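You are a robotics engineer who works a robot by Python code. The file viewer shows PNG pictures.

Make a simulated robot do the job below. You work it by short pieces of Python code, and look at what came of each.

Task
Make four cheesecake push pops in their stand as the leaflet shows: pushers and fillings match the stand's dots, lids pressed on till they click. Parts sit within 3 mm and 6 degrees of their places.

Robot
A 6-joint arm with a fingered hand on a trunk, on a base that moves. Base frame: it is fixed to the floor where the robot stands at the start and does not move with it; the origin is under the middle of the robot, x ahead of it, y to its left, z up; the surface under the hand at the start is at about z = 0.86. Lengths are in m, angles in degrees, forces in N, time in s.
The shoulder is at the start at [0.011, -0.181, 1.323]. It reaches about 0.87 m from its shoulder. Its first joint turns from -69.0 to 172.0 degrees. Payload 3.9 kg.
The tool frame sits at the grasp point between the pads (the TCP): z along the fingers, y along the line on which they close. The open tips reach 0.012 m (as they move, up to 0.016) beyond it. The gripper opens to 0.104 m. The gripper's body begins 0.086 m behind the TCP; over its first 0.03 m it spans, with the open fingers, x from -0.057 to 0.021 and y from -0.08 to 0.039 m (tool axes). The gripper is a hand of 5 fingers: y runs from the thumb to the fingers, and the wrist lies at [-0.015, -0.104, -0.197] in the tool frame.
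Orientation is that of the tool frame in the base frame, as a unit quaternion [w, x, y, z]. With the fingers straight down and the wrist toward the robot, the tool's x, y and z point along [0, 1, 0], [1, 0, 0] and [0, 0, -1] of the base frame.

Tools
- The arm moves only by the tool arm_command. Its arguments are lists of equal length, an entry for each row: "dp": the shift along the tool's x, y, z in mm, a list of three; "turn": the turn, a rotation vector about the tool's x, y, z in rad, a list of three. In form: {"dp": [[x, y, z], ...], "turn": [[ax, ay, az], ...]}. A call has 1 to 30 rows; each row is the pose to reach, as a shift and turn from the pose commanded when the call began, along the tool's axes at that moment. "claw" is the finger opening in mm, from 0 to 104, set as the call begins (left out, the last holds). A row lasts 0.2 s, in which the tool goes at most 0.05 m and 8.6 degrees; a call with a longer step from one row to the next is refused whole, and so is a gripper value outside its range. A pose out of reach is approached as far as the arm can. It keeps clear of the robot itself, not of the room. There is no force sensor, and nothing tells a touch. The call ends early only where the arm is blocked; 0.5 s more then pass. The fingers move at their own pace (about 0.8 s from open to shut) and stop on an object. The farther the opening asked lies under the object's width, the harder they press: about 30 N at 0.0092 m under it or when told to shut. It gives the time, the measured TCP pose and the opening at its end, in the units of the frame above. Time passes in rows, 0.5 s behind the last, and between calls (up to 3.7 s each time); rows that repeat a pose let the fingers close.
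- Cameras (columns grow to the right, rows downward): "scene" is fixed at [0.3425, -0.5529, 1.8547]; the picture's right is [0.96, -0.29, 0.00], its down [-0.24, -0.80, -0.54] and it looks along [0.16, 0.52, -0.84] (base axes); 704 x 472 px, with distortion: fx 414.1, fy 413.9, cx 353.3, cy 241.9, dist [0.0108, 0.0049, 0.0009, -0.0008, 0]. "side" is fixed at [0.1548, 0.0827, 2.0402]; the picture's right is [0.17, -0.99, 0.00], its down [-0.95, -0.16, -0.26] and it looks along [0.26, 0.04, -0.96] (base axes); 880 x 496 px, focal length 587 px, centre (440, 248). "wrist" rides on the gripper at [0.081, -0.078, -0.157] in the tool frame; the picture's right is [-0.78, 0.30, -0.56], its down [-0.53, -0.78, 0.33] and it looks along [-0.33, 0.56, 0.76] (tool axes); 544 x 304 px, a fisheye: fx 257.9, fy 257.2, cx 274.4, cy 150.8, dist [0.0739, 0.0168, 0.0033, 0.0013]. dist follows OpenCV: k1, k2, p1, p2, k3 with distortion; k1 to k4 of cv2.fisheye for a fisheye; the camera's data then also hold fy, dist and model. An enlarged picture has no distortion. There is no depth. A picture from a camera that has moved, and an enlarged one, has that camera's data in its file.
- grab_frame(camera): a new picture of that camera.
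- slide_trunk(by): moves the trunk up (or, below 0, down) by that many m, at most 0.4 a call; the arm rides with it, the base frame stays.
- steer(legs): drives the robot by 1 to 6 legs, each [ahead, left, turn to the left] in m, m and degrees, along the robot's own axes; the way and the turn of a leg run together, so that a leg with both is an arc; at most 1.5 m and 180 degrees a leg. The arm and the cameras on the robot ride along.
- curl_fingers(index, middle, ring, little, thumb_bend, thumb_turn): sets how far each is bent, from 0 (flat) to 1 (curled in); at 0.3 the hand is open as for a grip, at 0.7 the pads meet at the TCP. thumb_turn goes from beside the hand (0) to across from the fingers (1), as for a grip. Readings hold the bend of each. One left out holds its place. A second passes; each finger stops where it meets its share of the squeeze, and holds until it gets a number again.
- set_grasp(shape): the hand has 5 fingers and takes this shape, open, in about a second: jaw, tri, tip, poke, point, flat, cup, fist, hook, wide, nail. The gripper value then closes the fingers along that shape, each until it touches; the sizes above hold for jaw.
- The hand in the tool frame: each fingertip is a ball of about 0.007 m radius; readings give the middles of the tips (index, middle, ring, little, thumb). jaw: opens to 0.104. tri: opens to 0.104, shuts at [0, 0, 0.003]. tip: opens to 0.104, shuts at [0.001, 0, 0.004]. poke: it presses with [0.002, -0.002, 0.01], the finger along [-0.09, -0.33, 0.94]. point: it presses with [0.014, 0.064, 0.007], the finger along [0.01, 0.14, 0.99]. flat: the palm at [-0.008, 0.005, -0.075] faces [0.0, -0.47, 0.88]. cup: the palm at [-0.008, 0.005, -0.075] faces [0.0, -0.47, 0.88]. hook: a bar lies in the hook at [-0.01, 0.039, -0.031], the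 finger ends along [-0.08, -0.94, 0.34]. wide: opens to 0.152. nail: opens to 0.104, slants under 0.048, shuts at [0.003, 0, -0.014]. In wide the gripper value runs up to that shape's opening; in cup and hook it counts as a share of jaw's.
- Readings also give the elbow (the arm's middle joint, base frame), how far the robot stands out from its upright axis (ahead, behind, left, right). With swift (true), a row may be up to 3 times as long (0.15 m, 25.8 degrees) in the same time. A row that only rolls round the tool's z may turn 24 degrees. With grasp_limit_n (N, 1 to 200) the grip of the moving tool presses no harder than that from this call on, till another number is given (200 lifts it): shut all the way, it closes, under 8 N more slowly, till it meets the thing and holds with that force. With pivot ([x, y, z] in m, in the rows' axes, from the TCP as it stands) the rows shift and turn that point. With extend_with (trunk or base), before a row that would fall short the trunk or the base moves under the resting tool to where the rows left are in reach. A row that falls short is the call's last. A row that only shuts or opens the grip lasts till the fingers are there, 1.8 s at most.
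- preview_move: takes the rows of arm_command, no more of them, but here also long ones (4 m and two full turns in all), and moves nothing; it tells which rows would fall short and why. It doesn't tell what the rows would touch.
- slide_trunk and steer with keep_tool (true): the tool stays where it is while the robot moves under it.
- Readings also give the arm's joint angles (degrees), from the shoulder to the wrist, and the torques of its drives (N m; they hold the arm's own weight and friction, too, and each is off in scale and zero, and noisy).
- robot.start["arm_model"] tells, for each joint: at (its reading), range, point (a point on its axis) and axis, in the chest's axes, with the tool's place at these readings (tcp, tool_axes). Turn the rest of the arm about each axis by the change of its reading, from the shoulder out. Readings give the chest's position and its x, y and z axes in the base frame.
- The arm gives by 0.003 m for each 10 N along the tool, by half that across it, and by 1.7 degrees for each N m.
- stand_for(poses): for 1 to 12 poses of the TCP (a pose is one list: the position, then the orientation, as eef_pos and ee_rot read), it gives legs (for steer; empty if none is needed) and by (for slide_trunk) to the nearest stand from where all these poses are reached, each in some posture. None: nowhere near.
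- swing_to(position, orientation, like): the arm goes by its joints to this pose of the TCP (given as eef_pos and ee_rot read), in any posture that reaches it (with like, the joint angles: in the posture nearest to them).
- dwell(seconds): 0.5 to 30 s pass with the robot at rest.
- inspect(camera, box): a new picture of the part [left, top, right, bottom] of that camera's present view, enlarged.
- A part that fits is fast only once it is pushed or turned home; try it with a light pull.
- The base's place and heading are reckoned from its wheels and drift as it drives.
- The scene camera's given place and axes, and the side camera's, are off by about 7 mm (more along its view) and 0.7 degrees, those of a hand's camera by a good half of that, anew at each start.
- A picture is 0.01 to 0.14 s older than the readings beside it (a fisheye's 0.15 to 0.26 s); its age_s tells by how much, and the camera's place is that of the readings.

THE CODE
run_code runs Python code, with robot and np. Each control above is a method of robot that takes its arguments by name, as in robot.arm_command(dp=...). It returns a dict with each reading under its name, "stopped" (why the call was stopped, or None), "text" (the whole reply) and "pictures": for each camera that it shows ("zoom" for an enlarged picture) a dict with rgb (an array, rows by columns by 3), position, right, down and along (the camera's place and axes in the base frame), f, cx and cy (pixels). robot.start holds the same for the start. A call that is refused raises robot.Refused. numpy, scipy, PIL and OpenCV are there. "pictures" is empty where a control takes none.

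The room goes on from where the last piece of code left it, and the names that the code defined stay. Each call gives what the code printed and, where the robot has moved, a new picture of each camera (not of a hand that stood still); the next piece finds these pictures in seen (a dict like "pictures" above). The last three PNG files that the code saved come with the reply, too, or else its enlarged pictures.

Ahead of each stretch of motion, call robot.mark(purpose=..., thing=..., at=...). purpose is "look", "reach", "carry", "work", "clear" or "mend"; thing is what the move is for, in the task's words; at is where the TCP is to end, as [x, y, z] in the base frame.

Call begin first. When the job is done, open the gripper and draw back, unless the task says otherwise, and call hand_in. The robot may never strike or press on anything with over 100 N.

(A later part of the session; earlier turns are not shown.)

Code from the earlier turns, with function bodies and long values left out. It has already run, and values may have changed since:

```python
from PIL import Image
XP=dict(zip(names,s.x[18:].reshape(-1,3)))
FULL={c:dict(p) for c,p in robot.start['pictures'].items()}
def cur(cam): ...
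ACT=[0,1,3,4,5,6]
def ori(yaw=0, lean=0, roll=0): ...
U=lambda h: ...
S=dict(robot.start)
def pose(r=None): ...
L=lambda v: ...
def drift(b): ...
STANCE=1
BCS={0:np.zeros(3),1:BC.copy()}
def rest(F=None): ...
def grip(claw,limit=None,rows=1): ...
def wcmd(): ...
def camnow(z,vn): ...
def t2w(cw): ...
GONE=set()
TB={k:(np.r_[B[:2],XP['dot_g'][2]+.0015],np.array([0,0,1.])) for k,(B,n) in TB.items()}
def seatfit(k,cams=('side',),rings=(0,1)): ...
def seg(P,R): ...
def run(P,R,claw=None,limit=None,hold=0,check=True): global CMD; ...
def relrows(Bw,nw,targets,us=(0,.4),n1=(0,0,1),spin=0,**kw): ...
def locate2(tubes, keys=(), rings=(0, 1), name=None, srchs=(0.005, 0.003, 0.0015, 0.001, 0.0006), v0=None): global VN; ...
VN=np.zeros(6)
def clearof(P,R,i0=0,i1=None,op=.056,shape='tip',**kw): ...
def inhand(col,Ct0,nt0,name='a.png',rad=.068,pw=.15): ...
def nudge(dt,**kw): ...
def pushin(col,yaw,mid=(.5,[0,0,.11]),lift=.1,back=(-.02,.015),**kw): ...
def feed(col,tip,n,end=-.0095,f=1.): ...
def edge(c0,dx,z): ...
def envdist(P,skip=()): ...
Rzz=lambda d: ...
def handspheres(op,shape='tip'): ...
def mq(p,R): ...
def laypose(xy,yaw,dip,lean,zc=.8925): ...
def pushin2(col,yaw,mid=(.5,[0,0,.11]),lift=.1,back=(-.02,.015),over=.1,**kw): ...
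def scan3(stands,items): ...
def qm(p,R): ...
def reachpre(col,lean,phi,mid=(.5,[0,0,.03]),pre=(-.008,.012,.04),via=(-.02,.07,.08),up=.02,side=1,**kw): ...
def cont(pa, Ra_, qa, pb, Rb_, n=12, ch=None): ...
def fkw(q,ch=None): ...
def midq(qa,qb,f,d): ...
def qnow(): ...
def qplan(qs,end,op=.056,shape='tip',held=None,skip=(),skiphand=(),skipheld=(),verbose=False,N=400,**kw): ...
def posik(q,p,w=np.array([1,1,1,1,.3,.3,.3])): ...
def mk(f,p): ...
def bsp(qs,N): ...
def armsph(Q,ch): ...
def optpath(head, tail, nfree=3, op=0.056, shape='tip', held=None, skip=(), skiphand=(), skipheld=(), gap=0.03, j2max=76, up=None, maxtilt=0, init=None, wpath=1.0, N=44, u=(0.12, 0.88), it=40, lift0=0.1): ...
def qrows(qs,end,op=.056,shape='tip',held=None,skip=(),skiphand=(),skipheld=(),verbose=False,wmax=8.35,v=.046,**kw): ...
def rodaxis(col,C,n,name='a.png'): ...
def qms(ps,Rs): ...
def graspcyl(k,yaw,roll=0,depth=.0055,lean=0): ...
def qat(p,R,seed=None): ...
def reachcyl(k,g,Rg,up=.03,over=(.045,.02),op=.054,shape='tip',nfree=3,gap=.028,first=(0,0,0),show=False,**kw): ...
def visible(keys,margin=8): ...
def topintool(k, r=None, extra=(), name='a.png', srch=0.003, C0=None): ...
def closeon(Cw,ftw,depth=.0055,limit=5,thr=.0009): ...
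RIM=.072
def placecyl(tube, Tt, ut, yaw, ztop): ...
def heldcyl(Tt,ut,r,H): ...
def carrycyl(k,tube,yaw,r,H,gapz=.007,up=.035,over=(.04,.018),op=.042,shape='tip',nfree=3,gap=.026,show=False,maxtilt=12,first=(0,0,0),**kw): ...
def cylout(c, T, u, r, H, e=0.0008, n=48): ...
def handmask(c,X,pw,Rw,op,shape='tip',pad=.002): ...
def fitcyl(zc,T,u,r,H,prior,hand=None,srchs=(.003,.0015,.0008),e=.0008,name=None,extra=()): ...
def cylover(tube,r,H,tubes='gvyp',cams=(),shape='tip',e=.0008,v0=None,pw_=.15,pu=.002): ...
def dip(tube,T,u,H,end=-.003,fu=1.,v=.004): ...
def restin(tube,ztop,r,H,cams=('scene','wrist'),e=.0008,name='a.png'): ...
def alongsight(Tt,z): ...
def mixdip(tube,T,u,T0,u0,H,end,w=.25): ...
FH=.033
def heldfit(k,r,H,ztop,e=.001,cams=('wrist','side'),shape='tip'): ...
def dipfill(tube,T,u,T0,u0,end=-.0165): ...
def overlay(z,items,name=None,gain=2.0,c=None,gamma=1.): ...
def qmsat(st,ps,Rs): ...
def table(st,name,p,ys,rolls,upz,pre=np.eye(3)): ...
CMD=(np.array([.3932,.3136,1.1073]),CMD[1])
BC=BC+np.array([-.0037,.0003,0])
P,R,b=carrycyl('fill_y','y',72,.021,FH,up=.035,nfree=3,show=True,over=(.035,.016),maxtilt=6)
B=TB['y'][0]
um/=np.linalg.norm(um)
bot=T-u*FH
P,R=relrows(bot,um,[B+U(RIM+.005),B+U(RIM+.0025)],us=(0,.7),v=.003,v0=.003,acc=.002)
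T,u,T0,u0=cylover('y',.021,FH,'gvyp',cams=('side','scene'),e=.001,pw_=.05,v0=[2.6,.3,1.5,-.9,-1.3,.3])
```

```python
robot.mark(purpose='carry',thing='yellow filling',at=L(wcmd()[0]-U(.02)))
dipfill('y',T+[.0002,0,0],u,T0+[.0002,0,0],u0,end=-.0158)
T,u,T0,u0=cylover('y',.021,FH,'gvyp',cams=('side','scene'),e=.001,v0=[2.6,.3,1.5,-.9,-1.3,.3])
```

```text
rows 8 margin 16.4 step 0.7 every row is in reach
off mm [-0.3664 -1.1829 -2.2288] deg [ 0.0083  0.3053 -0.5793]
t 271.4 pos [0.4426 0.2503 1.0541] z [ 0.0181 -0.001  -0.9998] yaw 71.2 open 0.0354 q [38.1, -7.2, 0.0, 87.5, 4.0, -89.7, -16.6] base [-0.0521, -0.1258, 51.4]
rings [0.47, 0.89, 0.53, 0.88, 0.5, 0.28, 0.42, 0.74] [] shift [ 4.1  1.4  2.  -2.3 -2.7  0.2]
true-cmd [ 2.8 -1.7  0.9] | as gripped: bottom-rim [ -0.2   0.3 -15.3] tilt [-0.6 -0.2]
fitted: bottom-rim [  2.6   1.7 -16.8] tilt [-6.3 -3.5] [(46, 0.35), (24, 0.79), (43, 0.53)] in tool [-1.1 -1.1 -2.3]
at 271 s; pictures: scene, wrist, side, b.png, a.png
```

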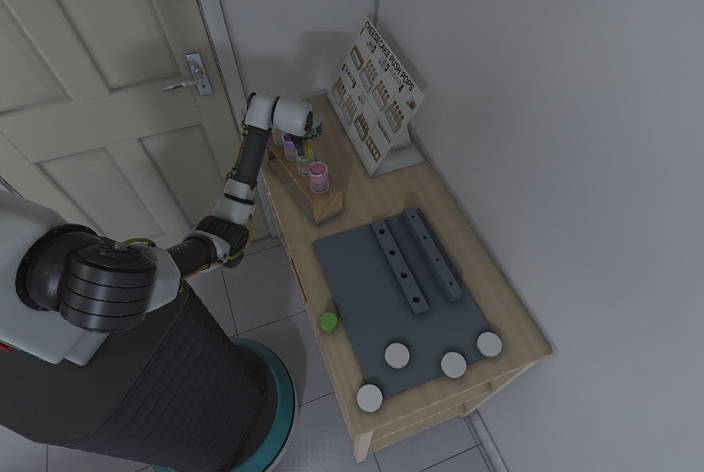

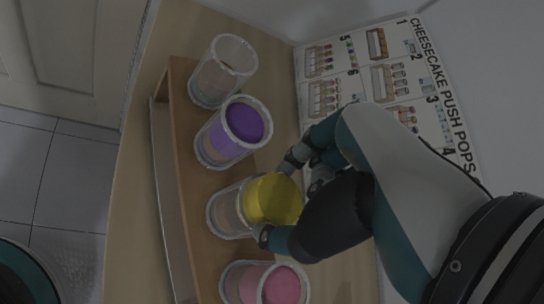

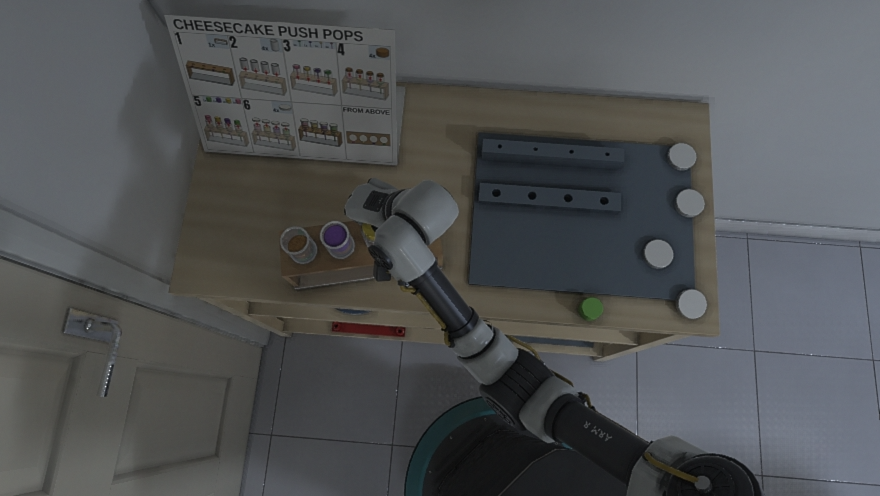

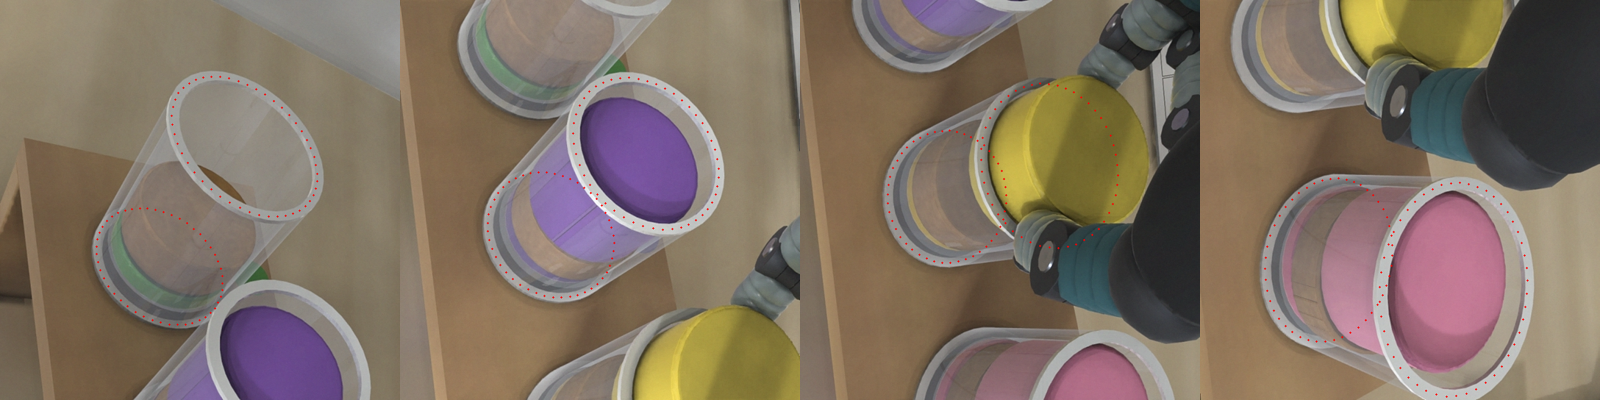

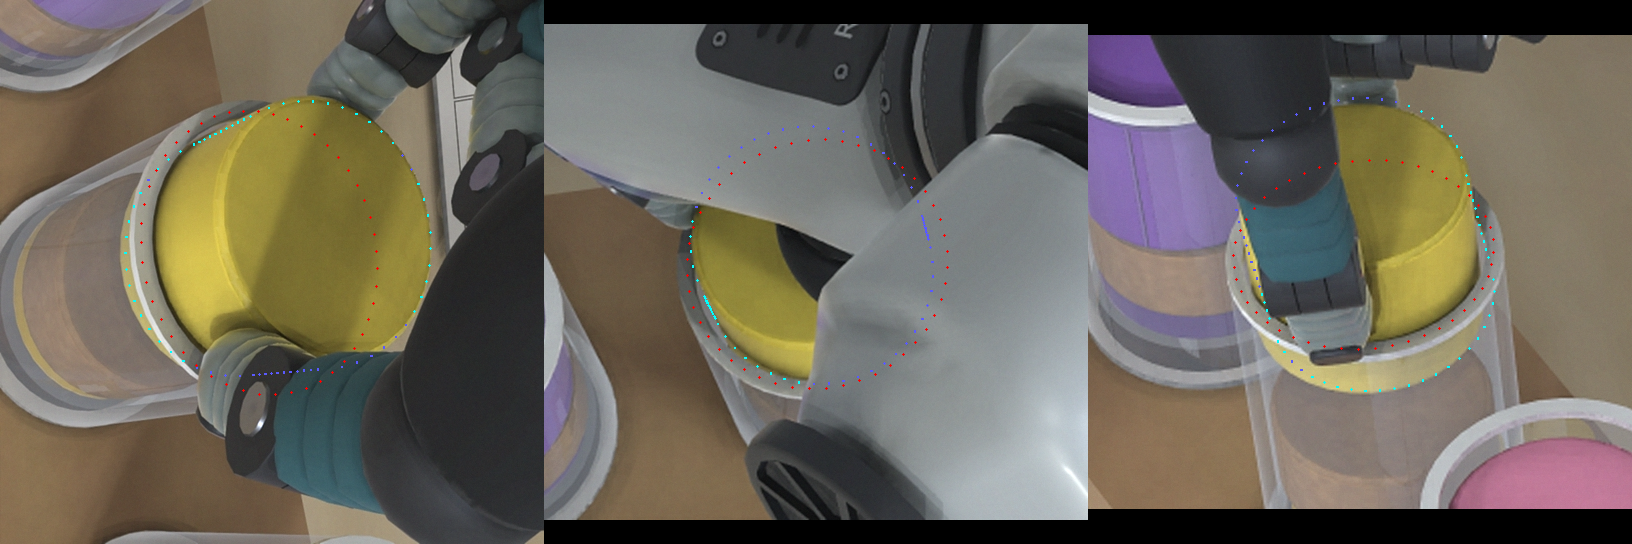

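```python
robot.mark(purpose='clear',thing='yellow filling',at=L(wcmd()[0]))
grip(54)
cur('side');cur('scene');cw=locate2(['g','v','y','p'],v0=[2.6,.3,1.5,-.9,-1.3,.3])
restin('y',.0322+FH,.021,FH,cams=('wrist','scene'),e=.001)
pw,Rw=t2w(cw); Rz,t=drift(BC); print('true-cmd',(pw-wcmd()[0])*1000,'true-rest',(pw-(Rz@rest()[0]+t))*1000)
BC=BC+np.array([.0028,-.0005,0]); BCS[STANCE]=BC.copy(); CMD=(CMD[0]+[-.0013,-.0008,0],CMD[1])
for r in (0,10):
    ys=list(range(-40,21,10)); p=XP['fill_g']-U(.002); q,m=qms([p]*len(ys),[ori(y,0,r) for y in ys]); q2,m2=qms([p+U(.05)]*len(ys),[ori(y,0,r) for y in ys]); print(r,dict(zip(ys,np.minimum(m,m2).round().tolist())),np.round(q[2,ACT]))
    ys=list(range(60,121,10)); p=TB['g'][0]+U(.087); q,m=qms([p]*len(ys),[ori(y,0,r) for y in ys]); q2,m2=qms([p+U(.05)]*len(ys),[ori(y,0,r) for y in ys]); print(r,dict(zip(ys,np.minimum(m,m2).round().tolist())),np.round(q[2,ACT]))
```

```text
t 272.7 pos [0.4426 0.2502 1.0542] z [ 0.0181 -0.001  -0.9998] yaw 71.2 open 0.0561 q [38.1, -7.2, 0.0, 87.4, 4.0, -89.7, -16.6] base [-0.0521, -0.1258, 51.4]
[[-0.0003, 0.0353, 0.0039], [-0.0079, -0.0039, -0.0474], [-0.0245, -0.007, -0.056], [-0.0361, -0.0078, -0.0622], [0.0001, -0.0361, 0.0037]] [0.48, 0.93, 0.96, 0.97, 0.48, 1.0]
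rings [0.4, 0.9, 0.54, 0.89, 0.1, 0.17, 0.4, 0.68] [] shift [ 3.6  2.6  2.1 -1.5 -2.1  0.3]
in tube y top [-1.1  1.1 65.1] tilt [-0.5 -0.4] [(69, 0.84), (53, 0.77)]
true-cmd [ 2.9929 -2.6468  0.3513] true-rest [ 4.4208 -1.6375 -0.7145]
0 {-40: 4.0, -30: 7.0, -20: 10.0, -10: 9.0, 0: 8.0, 10: -99.0, 20: -99.0} [-29.  19. 124. -20. -88.  81.]
0 {60: 3.0, 70: 5.0, 80: 8.0, 90: 10.0, 100: 12.0, 110: 13.0, 120: -99.0} [ 56. -15.  52.   3. -74. -19.]
10 {-40: 3.0, -30: 7.0, -20: 8.0, -10: 8.0, 0: -99.0, 10: -99.0, 20: -99.0} [-37.  25. 126. -18. -76.  95.]
10 {60: 7.0, 70: 9.0, 80: 11.0, 90: 13.0, 100: -99.0, 110: -99.0, 120: -99.0} [ 59. -11.  47.  15. -75. -17.]
at 273 s; pictures: scene, wrist, side, a.png
```

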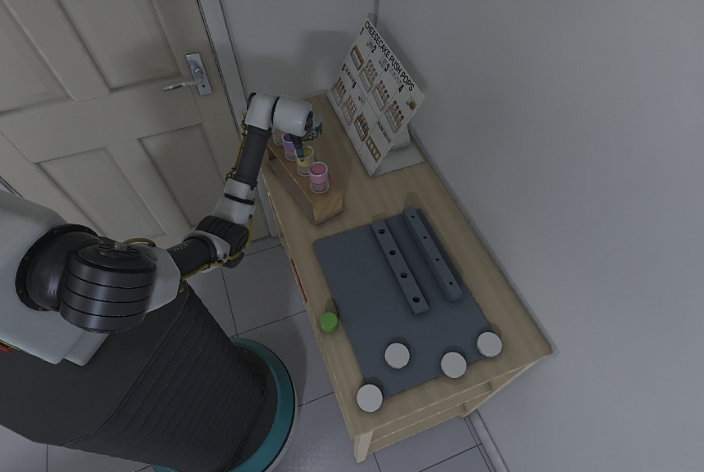

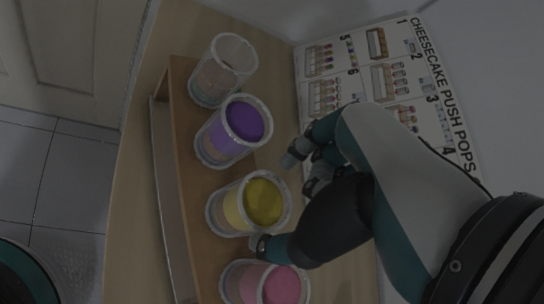

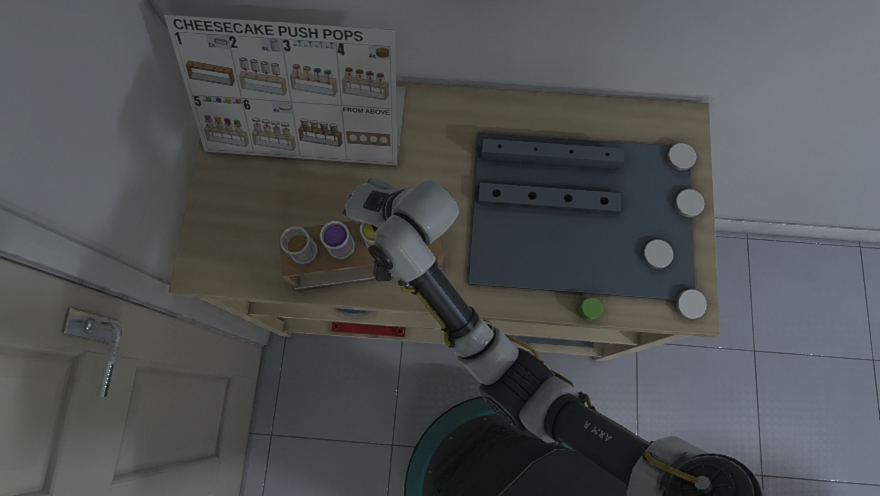

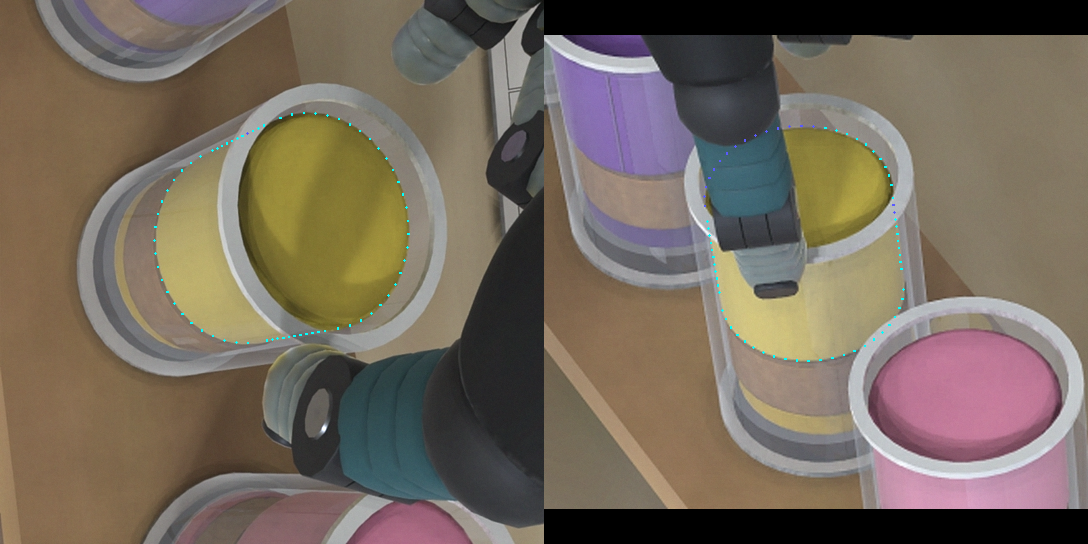

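```python
g,Rg=graspcyl('fill_g',-18,roll=0,depth=.006); g=g+np.array([.0042,.0022,-.0015])
P,R=reachcyl('fill_g',g,Rg,op=.061,up=.045,nfree=3,over=(.04,.018),show=True)
```

```text
rows 20 margin 12.9 step 10.4 j2 max 22 end [-29.  20. 124. -19. -86.  80.]
  clear [(6, 'hand', 'fill_g', 'row 15', 'sph 11'), (10, 'hand', 'tray', 'row 19', 'sph 0'), (15, 'hand', 'tube y', 'row 0', 'sph 11'), (19, 'hand', 'tube v', 'row 0', 'sph 0')]
[[ 442  250 1064   39   -7   88    5  -91  -17]
 [ 444  245 1079   39   -6   90    4  -93  -15]
 [ 448  226 1090   38   -5   94    3  -95  -12]
 [ 451  200 1091   35   -4  100    2  -96   -7]
 [ 454  165 1087   30   -2  107    0  -97   -1]
 [ 453  127 1079   25    1  113   -2  -98    6]
 [ 451   89 1067   19    3  119   -4  -99   13]
 [ 447   51 1051   13    6  123   -6  -98   21]
 [ 442   11 1032    6    9  127   -8  -97   29]
 [ 436  -27 1011   -2   12  129  -10  -96   38]
 [ 427  -64  989   -9   16  131  -12  -94   48]
 [ 419 -100  968  -16   18  131  -13  -94   59]
 [ 411 -133  948  -22   21  131  -14  -93   68]
 [ 405 -159  932  -26   22  130  -16  -93   76]
 [ 401 -174  915  -28   22  128  -17  -91   80]
 [ 401 -177  900  -29   21  125  -18  -88   80]
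 [ 400 -177  893  -29   20  124  -19  -87   80]
 [ 400 -177  892  -29   20  124  -19  -87   80]
 [ 400 -177  891  -29   20  124  -19  -86   80]
 [ 400 -177  891  -29   20  124  -19  -86   80]]
(True, 'every row is in reach')
at 273 s; pictures: scene, wrist, side
```

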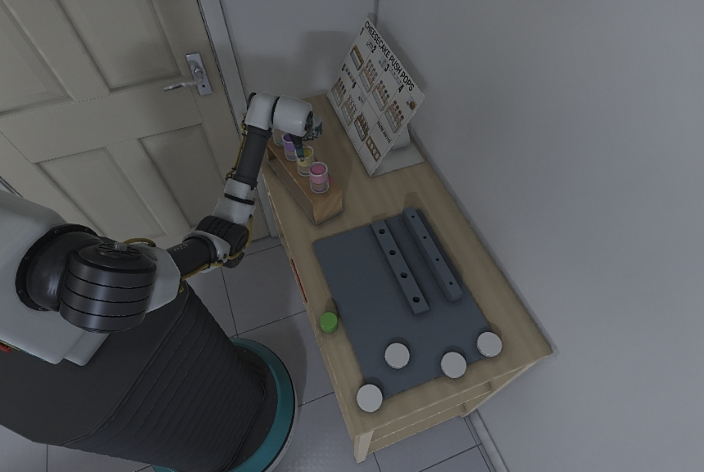

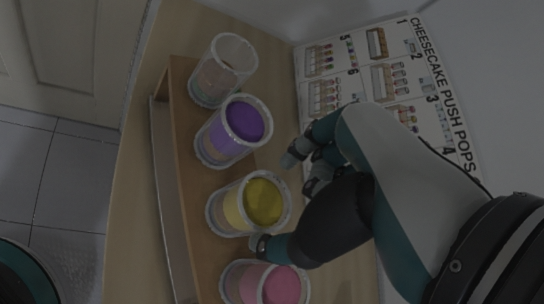

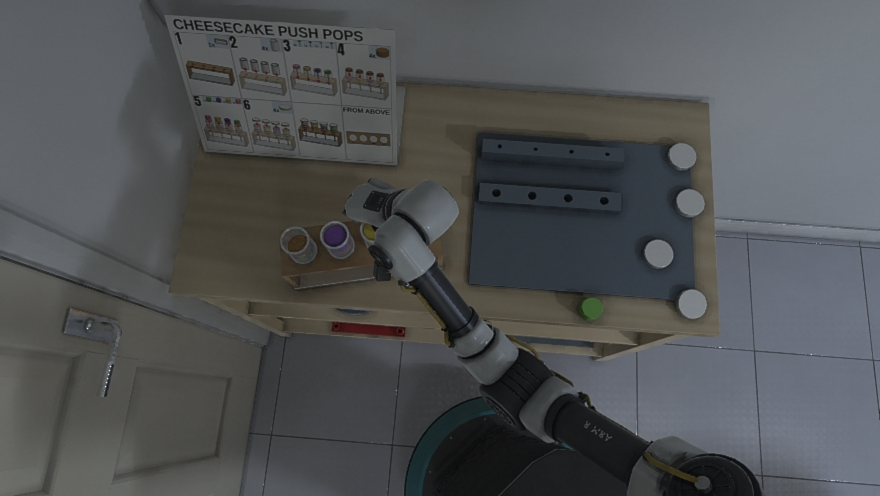

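```python
robot.mark(purpose='reach',thing='green filling',at=L(g))
run(P,R,claw=61)
Tt,ut,Cw,ftw=topintool('fill_g',srch=.005)
```

```text
rows 20 margin 12.9 step 10.4 every row is in reach
off mm [-5.9182 -0.681   1.4581] deg [-0.4032  0.5567 -0.3748]
t 277.4 pos [ 0.3944 -0.1778  0.8928] z [-0.0097 -0.007  -0.9999] yaw -18.6 open 0.0624 q [-28.4, 18.1, 0.0, 124.4, -20.2, -87.9, 78.8] base [-0.0521, -0.1258, 51.4]
located by [('rb4', 0.76)] shift [ 2.4  0.4  0.2 -0.2  0.5  0.3] res 0.2
side [ 0.2 -1.3  0. ] 0.24; scene [-3.1 -4.6  0. ] 0.28; wrist [0.4 0.2 0. ] 0.68 dia 41.5 true-cmd [-4.6 -2.5  3.4]
top in tool [ 0.7356 -0.4083 -0.5643] tips below top [5.2973 3.318 ] mid of tips - centre [-0.3077 -0.7102] tilt [-0.3326  0.4935 -0.2939]
at 277 s; pictures: scene, wrist, side, a.png
```

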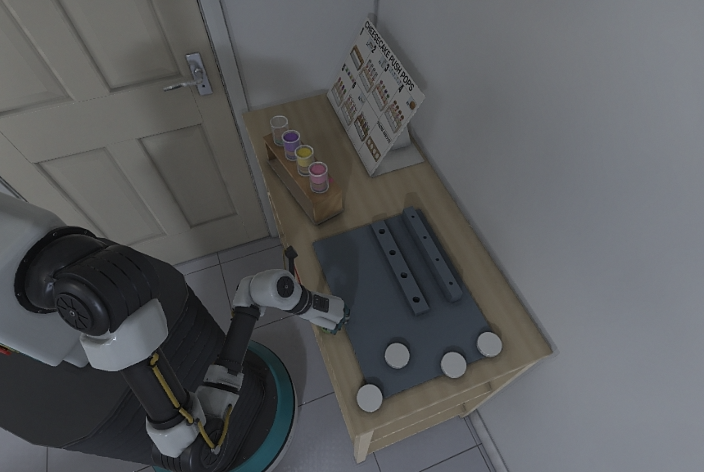

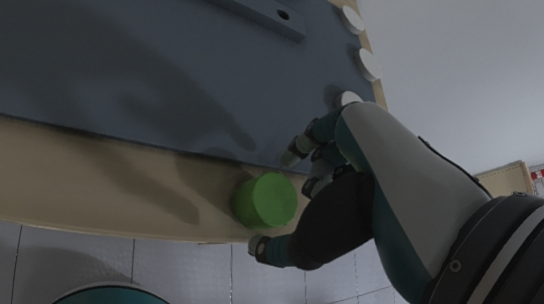

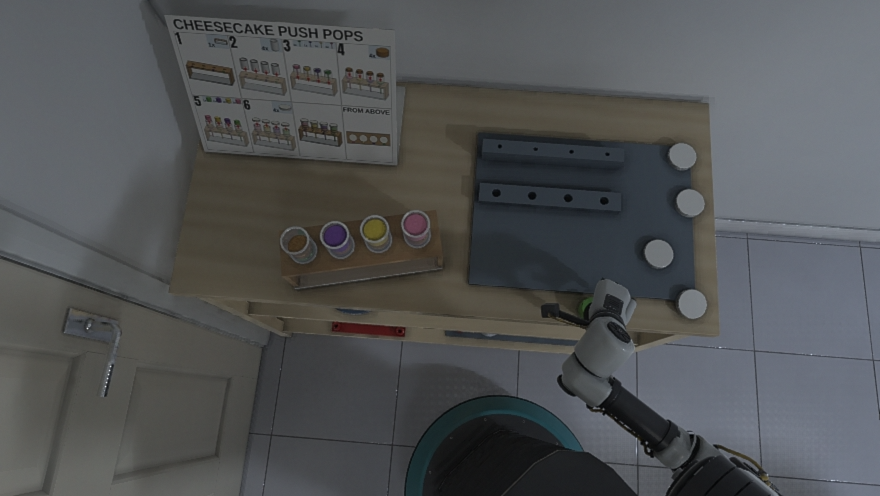

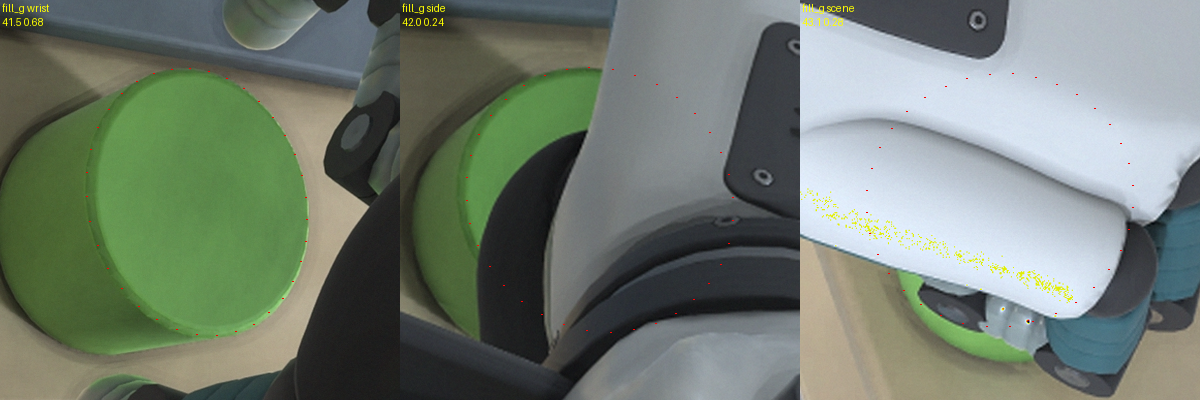

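```python
d=np.array([0,0,-.0011])
run(np.array([CMD[0]+d*.85,CMD[0]+d]),np.array([CMD[1]]*2),claw=0,limit=5,hold=5); print(S['fingertips'],S['bend'])
Tt,ut,Cw,ftw=topintool('fill_g')
Tt,ut=heldfit('fill_g',.021,FH,.8963,cams=('wrist',))
P,R,b=carrycyl('fill_g','g',86,.021,FH,up=.04,nfree=4,show=True,over=(.035,.016),maxtilt=6,gapz=.008)
```

```text
rows 7 margin 21.1 step 0.0 every row is in reach
off mm [-6.0182 -0.581   2.4581] deg [-0.176   0.4384 -0.3748]
t 280.0 pos [ 0.3943 -0.1777  0.8927] z [-0.0077 -0.003  -1.    ] yaw -18.6 open 0.0376 q [-28.4, 18.1, 0.0, 124.4, -20.3, -87.9, 78.8] base [-0.0521, -0.1258, 51.4]
[[-0.0005, 0.0243, 0.0042], [-0.0081, -0.0027, -0.0566], [-0.0255, -0.0056, -0.0634], [-0.0376, -0.0054, -0.0695], [0.0001, -0.0286, 0.0028]] [0.56, 1.0, 1.0, 1.0, 0.55, 1.0]
located by [('rb4', 0.78)] shift [ 0.6  0.  -0.  -0.   0.3  0.2] res 0.1
side [-0.2  0.7  0. ] 0.39; scene [-1.7 -3.3  0. ] 0.27; wrist [-0.3  0.4  0. ] 0.64 dia 41.5 true-cmd [-4.5 -0.8  3.8]
top in tool [-0.9302 -0.7341 -1.3221] tips below top [5.683  3.9541] mid of tips - centre [-1.1561  1.1113] tilt [-0.3125  0.4845 -0.2904]
moved [-0.5  0.3 -0.5] [-0.4 -0. ] [(50, 0.98)] top in tool [-1.1 -0.9 -1.8]
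rows 22 margin 8.6 step 11.4 j2 max 22 end [ 60. -14.  49.   7. -76. -24.]
  clear [(7, 'held', 'tray', 'row 0', 'sph 18'), (9, 'held', 'tube g', 'row 21', 'sph 10'), (17, 'hand', 'tray', 'row 0', 'sph 0'), (26, 'held', 'tube p', 'row 10', 'sph 17')]
[[ 401 -177  899  -28   20  124  -19  -88   80]
 [ 401 -174  916  -28   22  127  -17  -91   79]
 [ 402 -156  934  -25   21  130  -16  -94   74]
 [ 404 -126  952  -20   19  131  -14  -95   66]
 [ 406  -88  973  -13   15  132  -13  -97   55]
 [ 408  -48  995   -5   10  131  -12  -99   43]
 [ 410   -7 1015    3    5  129  -12 -102   33]
 [ 410   35 1034   10    1  125  -11 -104   24]
 [ 408   76 1053   17   -3  121  -10 -105   16]
 [ 405  118 1072   23   -6  116   -9 -105    9]
 [ 402  161 1087   29   -9  110   -7 -105    3]
 [ 402  205 1097   35  -11  101   -4 -103   -2]
 [ 403  251 1103   42  -12   91   -1 -100   -6]
 [ 405  296 1108   48  -13   79    2  -95  -11]
 [ 405  336 1111   54  -13   68    4  -89  -16]
 [ 403  363 1111   58  -14   59    5  -85  -20]
 [ 401  381 1106   61  -14   53    7  -80  -22]
 [ 400  386 1092   61  -14   50    7  -78  -24]
 [ 400  387 1085   60  -14   50    7  -77  -24]
 [ 400  387 1083   60  -14   49    7  -77  -24]
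 [ 400  387 1083   60  -14   49    7  -76  -24]
 [ 400  387 1083   60  -14   49    7  -76  -24]]
  most tilt 6 (True, 'every row is in reach')
at 280 s; pictures: scene, wrist, side, a.png
```

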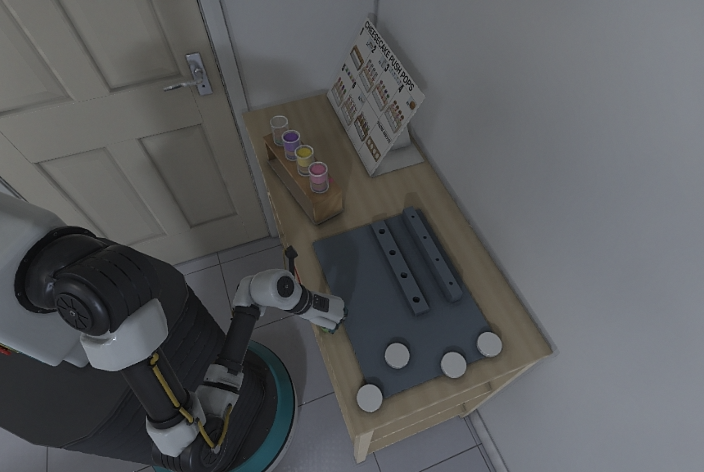

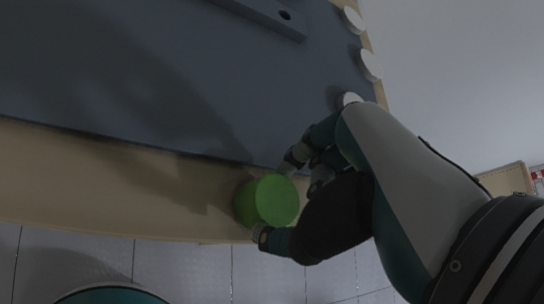

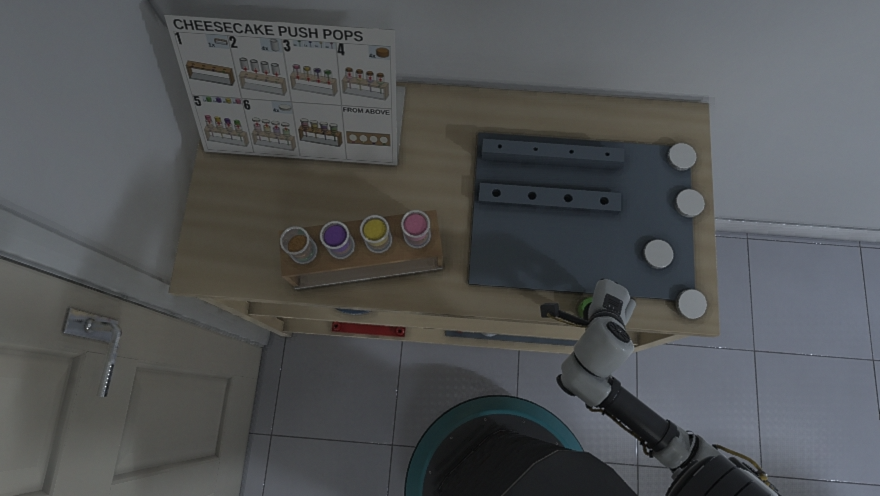

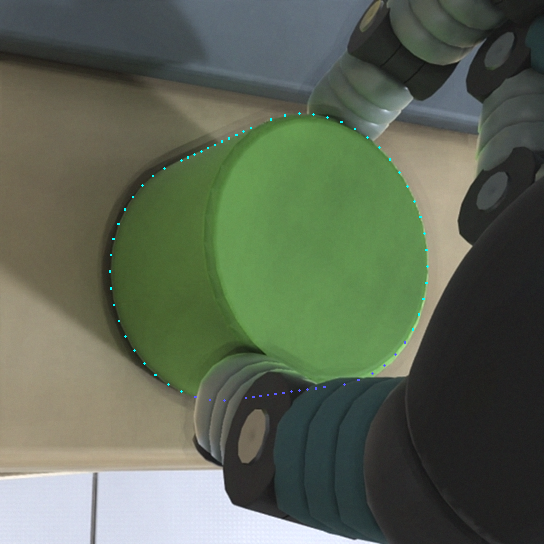

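```python
for k in 'gvyp': seatfit(k,cams=('side','scene'))
P,R,b=carrycyl('fill_g','g',86,.021,FH,up=.04,nfree=4,over=(.035,.016),maxtilt=6,gapz=.008)
robot.mark(purpose='carry',thing='green filling',at=L(b))
run(P,R); GONE.add('fill_g') if isinstance(GONE,set) else GONE.append('fill_g')
T,u,T0,u0=cylover('g',.021,FH,'gvy',cams=('side','scene'),e=.001,pw_=.05)
```

```text
tube g off hole mm [-1.2287 -1.4732] [0.56, 1.0, 0.15, 0.61]
tube v off hole mm [-1.4558 -0.4223] [0.56, 0.97, 0.21, 0.76]
tube y off hole mm [-0.4902  0.3865] [0.54, 0.97, 0.14, 0.67]
tube p off hole mm [-0.5245 -1.6651] [0.49, 0.88, 0.28, 0.74]
rows 22 margin 8.6 step 11.5 j2 max 22 end [ 60. -14.  49.   7. -76. -24.]
  clear [(7, 'held', 'tray', 'row 0', 'sph 18'), (9, 'held', 'tube g', 'row 21', 'sph 10'), (17, 'hand', 'tray', 'row 0', 'sph 0'), (26, 'held', 'tube p', 'row 10', 'sph 17')]
  most tilt 6 (True, 'every row is in reach')
rows 22 margin 8.6 step 11.5 every row is in reach
off mm [ 0.7074  0.4836 -2.7709] deg [-0.1735  0.5515 -0.5274]
t 285.1 pos [0.4003 0.387  1.08  ] z [-0.0024 -0.0099 -0.9999] yaw 85.3 open 0.0373 q [59.8, -14.5, 0.0, 50.4, 6.8, -77.2, -23.2] base [-0.0521, -0.1258, 51.4]
rings [0.5, 0.43, 0.47, 0.86] [] shift [ 0.9  0.3  1.7 -2.  -1.5  0.7]
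true-cmd [ 4.4  1.2 -1. ] | as gripped: bottom-rim [4.  1.1 7. ] tilt [0.7 0.2]
fitted: bottom-rim [3.3 1.2 7.5] tilt [ 1.3 -1.5] [(50, 0.98), (5, 0.6), (55, 0.98)] in tool [-0.9 -1.7 -2.2]
at 285 s; pictures: scene, wrist, side, b.png, a.png
```

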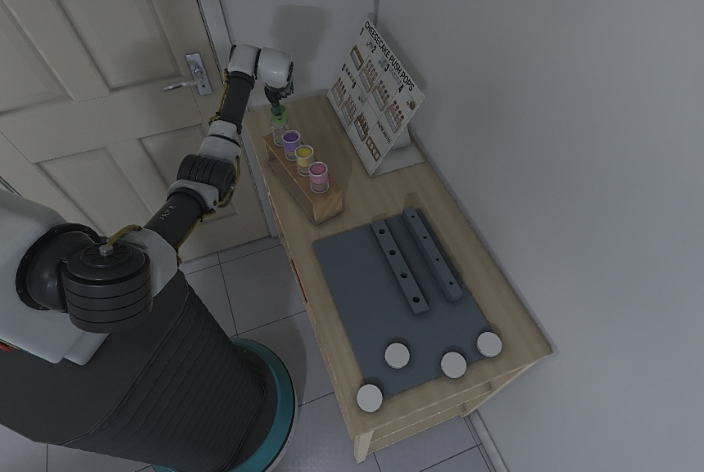

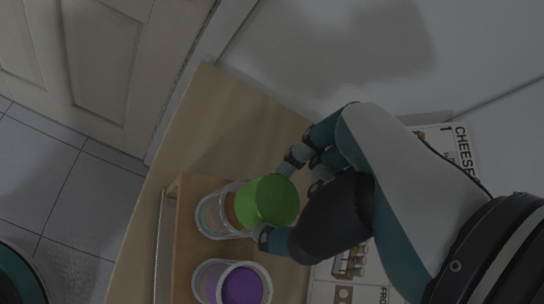

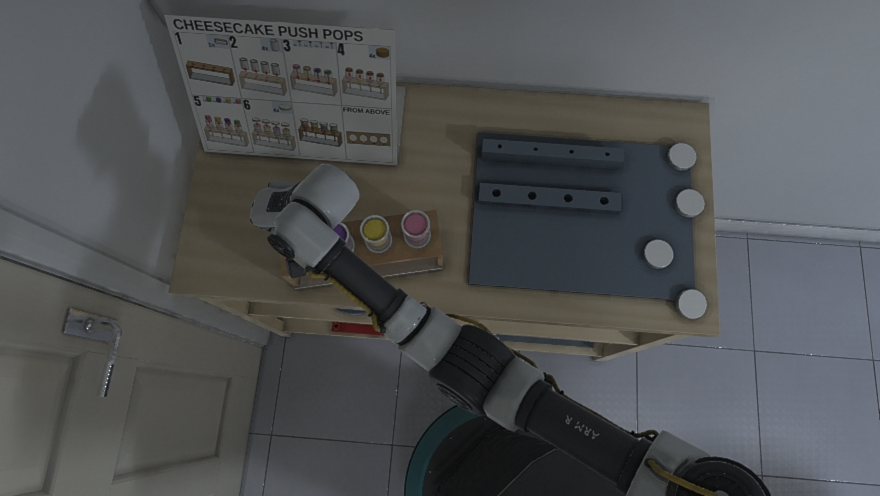

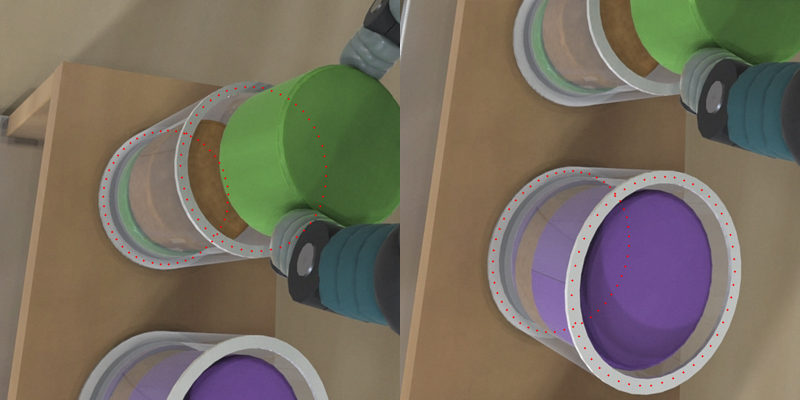

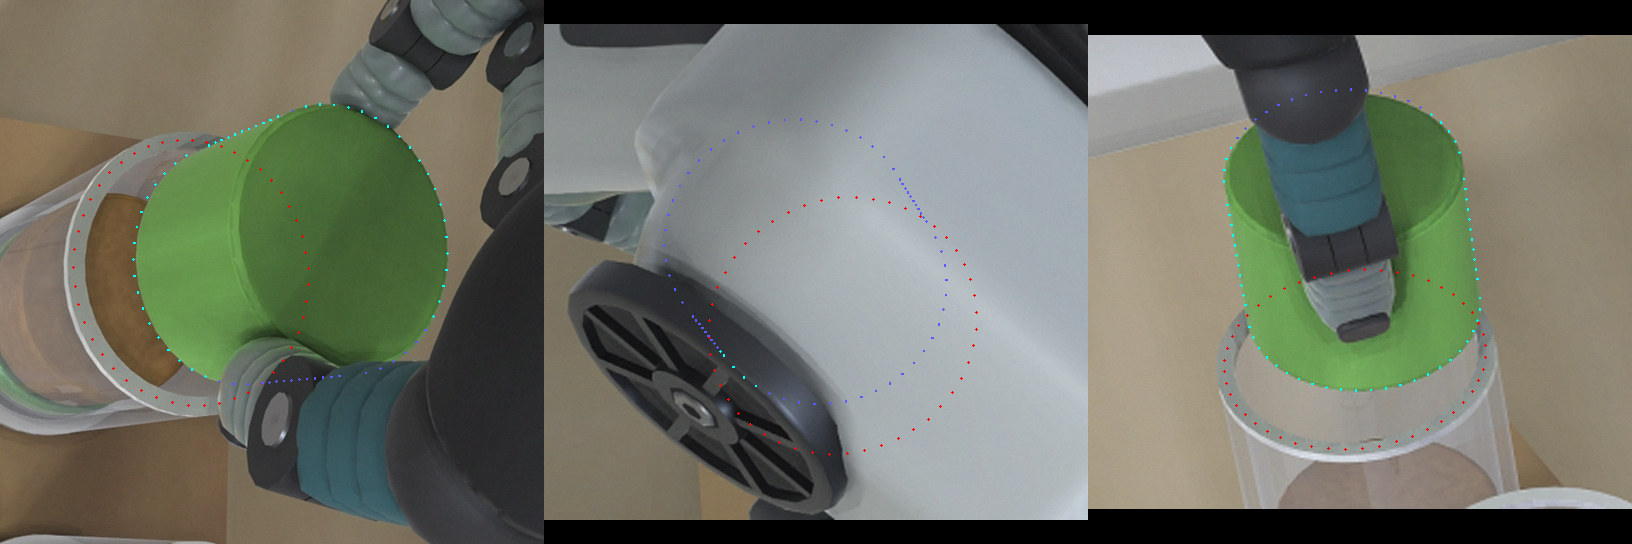

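```python
pw,Rw=t2w(camnow(FULL['wrist']|{'cam':'wrist'},VN)); Tt=Rw.T@(T-pw); ut=Rw.T@(u*.8+u0*.2); ut/=np.linalg.norm(ut)
T,u,T0,u0=cylover('g',.021,FH,'gvy',cams=('scene',),e=.001,pw_=.05)
Image.new('RGB',(8,8)).save('b.png')
```

```text
rings [0.51, 0.43, 0.47, 0.86] [] shift [ 1.   0.3  1.6 -1.8 -1.5  0.7]
true-cmd [ 4.4  1.2 -1. ] | as gripped: bottom-rim [3.4 1.  7.5] tilt [ 1.2 -1.1]
fitted: bottom-rim [3.3 1.3 7.5] tilt [ 1.3 -1.5] [(50, 1.0), (55, 0.98)] in tool [-0.9 -1.7 -2.2]
at 285 s; pictures: a.png, b.png
```

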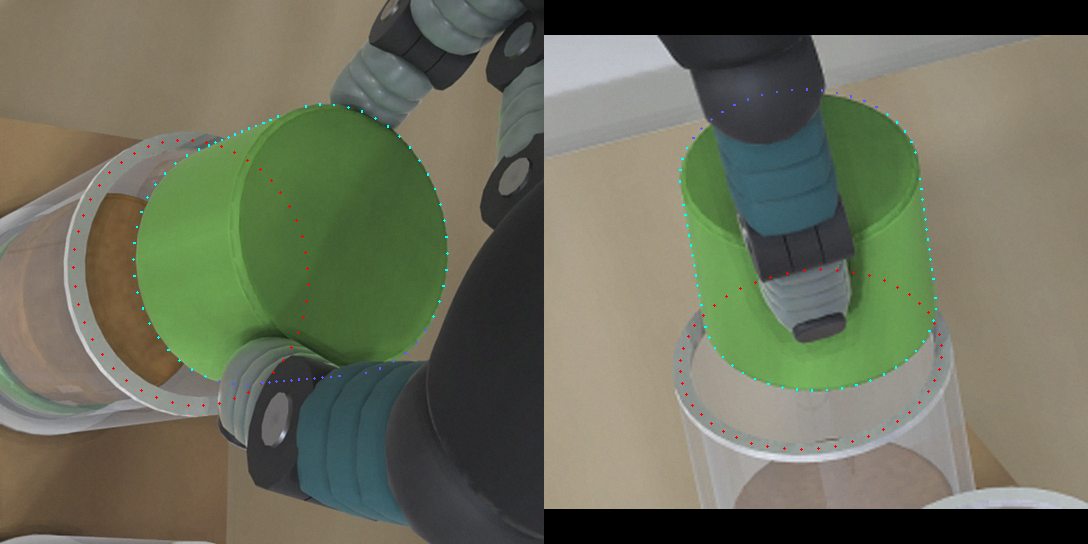

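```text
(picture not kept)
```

```python
sh=np.array([-.0007,-.0006,.001])
robot.mark(purpose='carry',thing='green filling',at=L(wcmd()[0]-U(.025)))
dipfill('g',T+sh,u,T+sh,u0,end=-.0168)
T,u,T0,u0=cylover('g',.021,FH,'gvy',cams=('scene',),e=.001,pu=.01)
```

```text
rows 10 margin 7.6 step 1.3 every row is in reach
off mm [ 1.6431  0.6132 -2.558 ] deg [-0.3565  0.4023 -0.5376]
t 287.3 pos [0.3979 0.3873 1.0548] z [ 0.0224 -0.0389 -0.999 ] yaw 85.3 open 0.0373 q [58.6, -15.4, 0.0, 47.7, 4.1, -74.3, -23.7] base [-0.0521, -0.1258, 51.4]
rings [0.51, 0.19, 0.47, 0.83] [] shift [ 0.4  1.  -0.7 -1.4 -1.1  0.6]
true-cmd [ 3.4 -1.3  0.6] | as gripped: bottom-rim [ -0.1  -2.2 -16.2] tilt [-0.3  0.5]
fitted: bottom-rim [  0.5  -1.5 -17.2] tilt [-0.9 -0.2] [(50, 0.92), (55, 0.73)] in tool [-1.1 -1.3 -1.2]
at 287 s; pictures: scene, wrist, side, b.png, a.png
```

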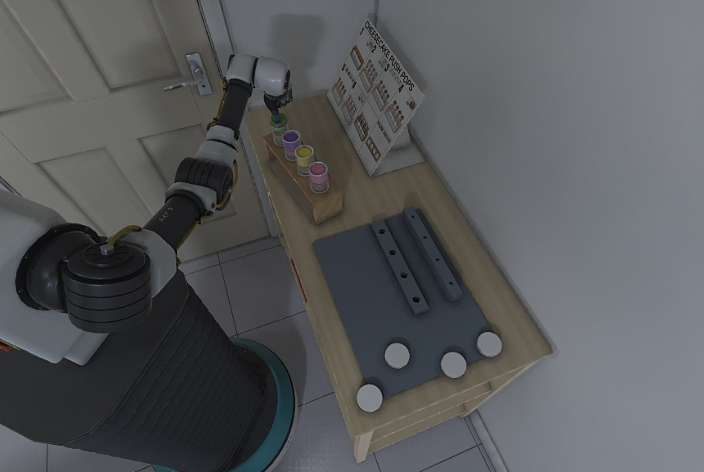

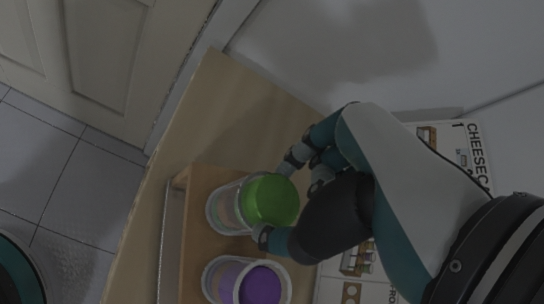

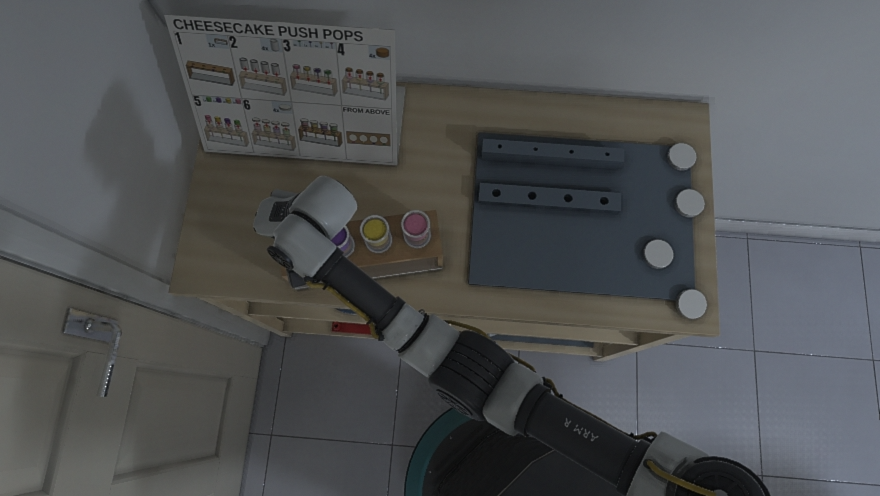

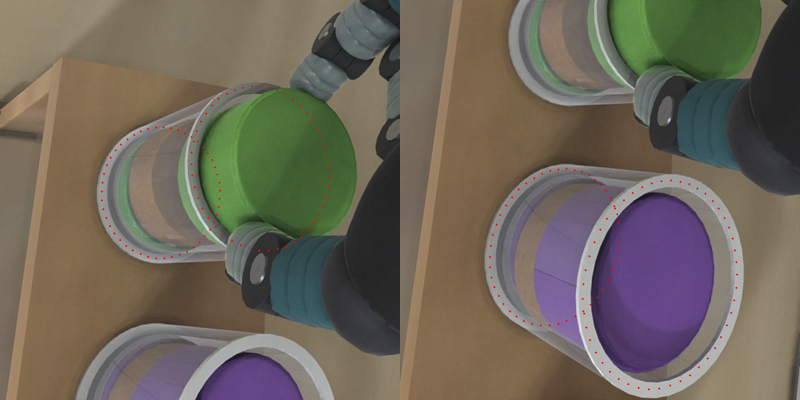

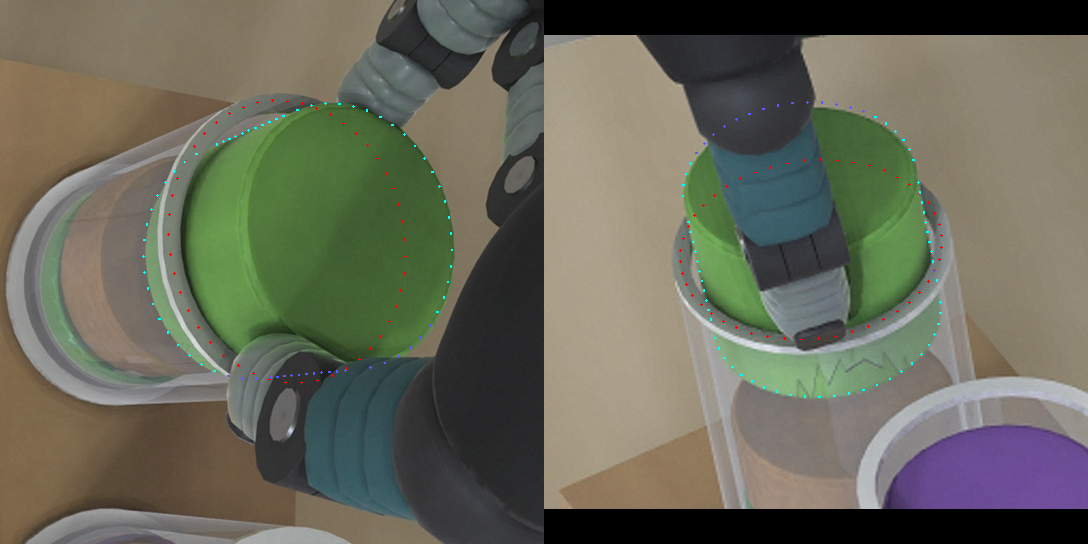

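```python
robot.mark(purpose='carry',thing='green filling',at=L(CMD[0]+[0,.001,0]))
d=np.array([0.0001,.0011,0])
run(np.array([CMD[0]+d*.6,CMD[0]+d]),np.array([CMD[1]]*2))
robot.mark(purpose='clear',thing='green filling',at=L(CMD[0]))
grip(54)
cur('wrist');cur('side');cur('scene'); locate2(['g','v'],name='b.png'); restin('g',.0322+FH,.021,FH,cams=('wrist','scene'),e=.001)
```

```text
rows 2 margin 7.7 step 0.2 every row is in reach
off mm [ 1.6431  0.8132 -2.058 ] deg [-0.3565  0.4023 -0.5376]
t 288.0 pos [0.398  0.3886 1.0553] z [ 0.0224 -0.0389 -0.999 ] yaw 85.3 open 0.0373 q [59.2, -15.4, 0.0, 46.6, 4.2, -73.7, -23.6] base [-0.0521, -0.1258, 51.4]
t 289.4 pos [0.398  0.3884 1.0553] z [ 0.0224 -0.0389 -0.999 ] yaw 85.3 open 0.054 q [59.2, -15.4, 0.0, 46.6, 4.2, -73.7, -23.6] base [-0.0521, -0.1258, 51.4]
[[0.0005, 0.0338, 0.0038], [-0.0084, -0.0045, -0.0477], [-0.0252, -0.0075, -0.0544], [-0.0358, -0.0088, -0.0634], [0.0005, -0.0361, 0.0031]] [0.49, 0.93, 0.95, 0.97, 0.49, 1.0]
rings [0.5, 0.6, 0.5, 0.67] [] shift [ 1.1  0.4  0.5 -1.6 -1.3  1.7]
in tube g top [ 0.6  0.2 65.4] tilt [-0.3 -1. ] [(57, 0.86), (56, 0.77)]
at 289 s; pictures: scene, wrist, side, b.png, a.png
```

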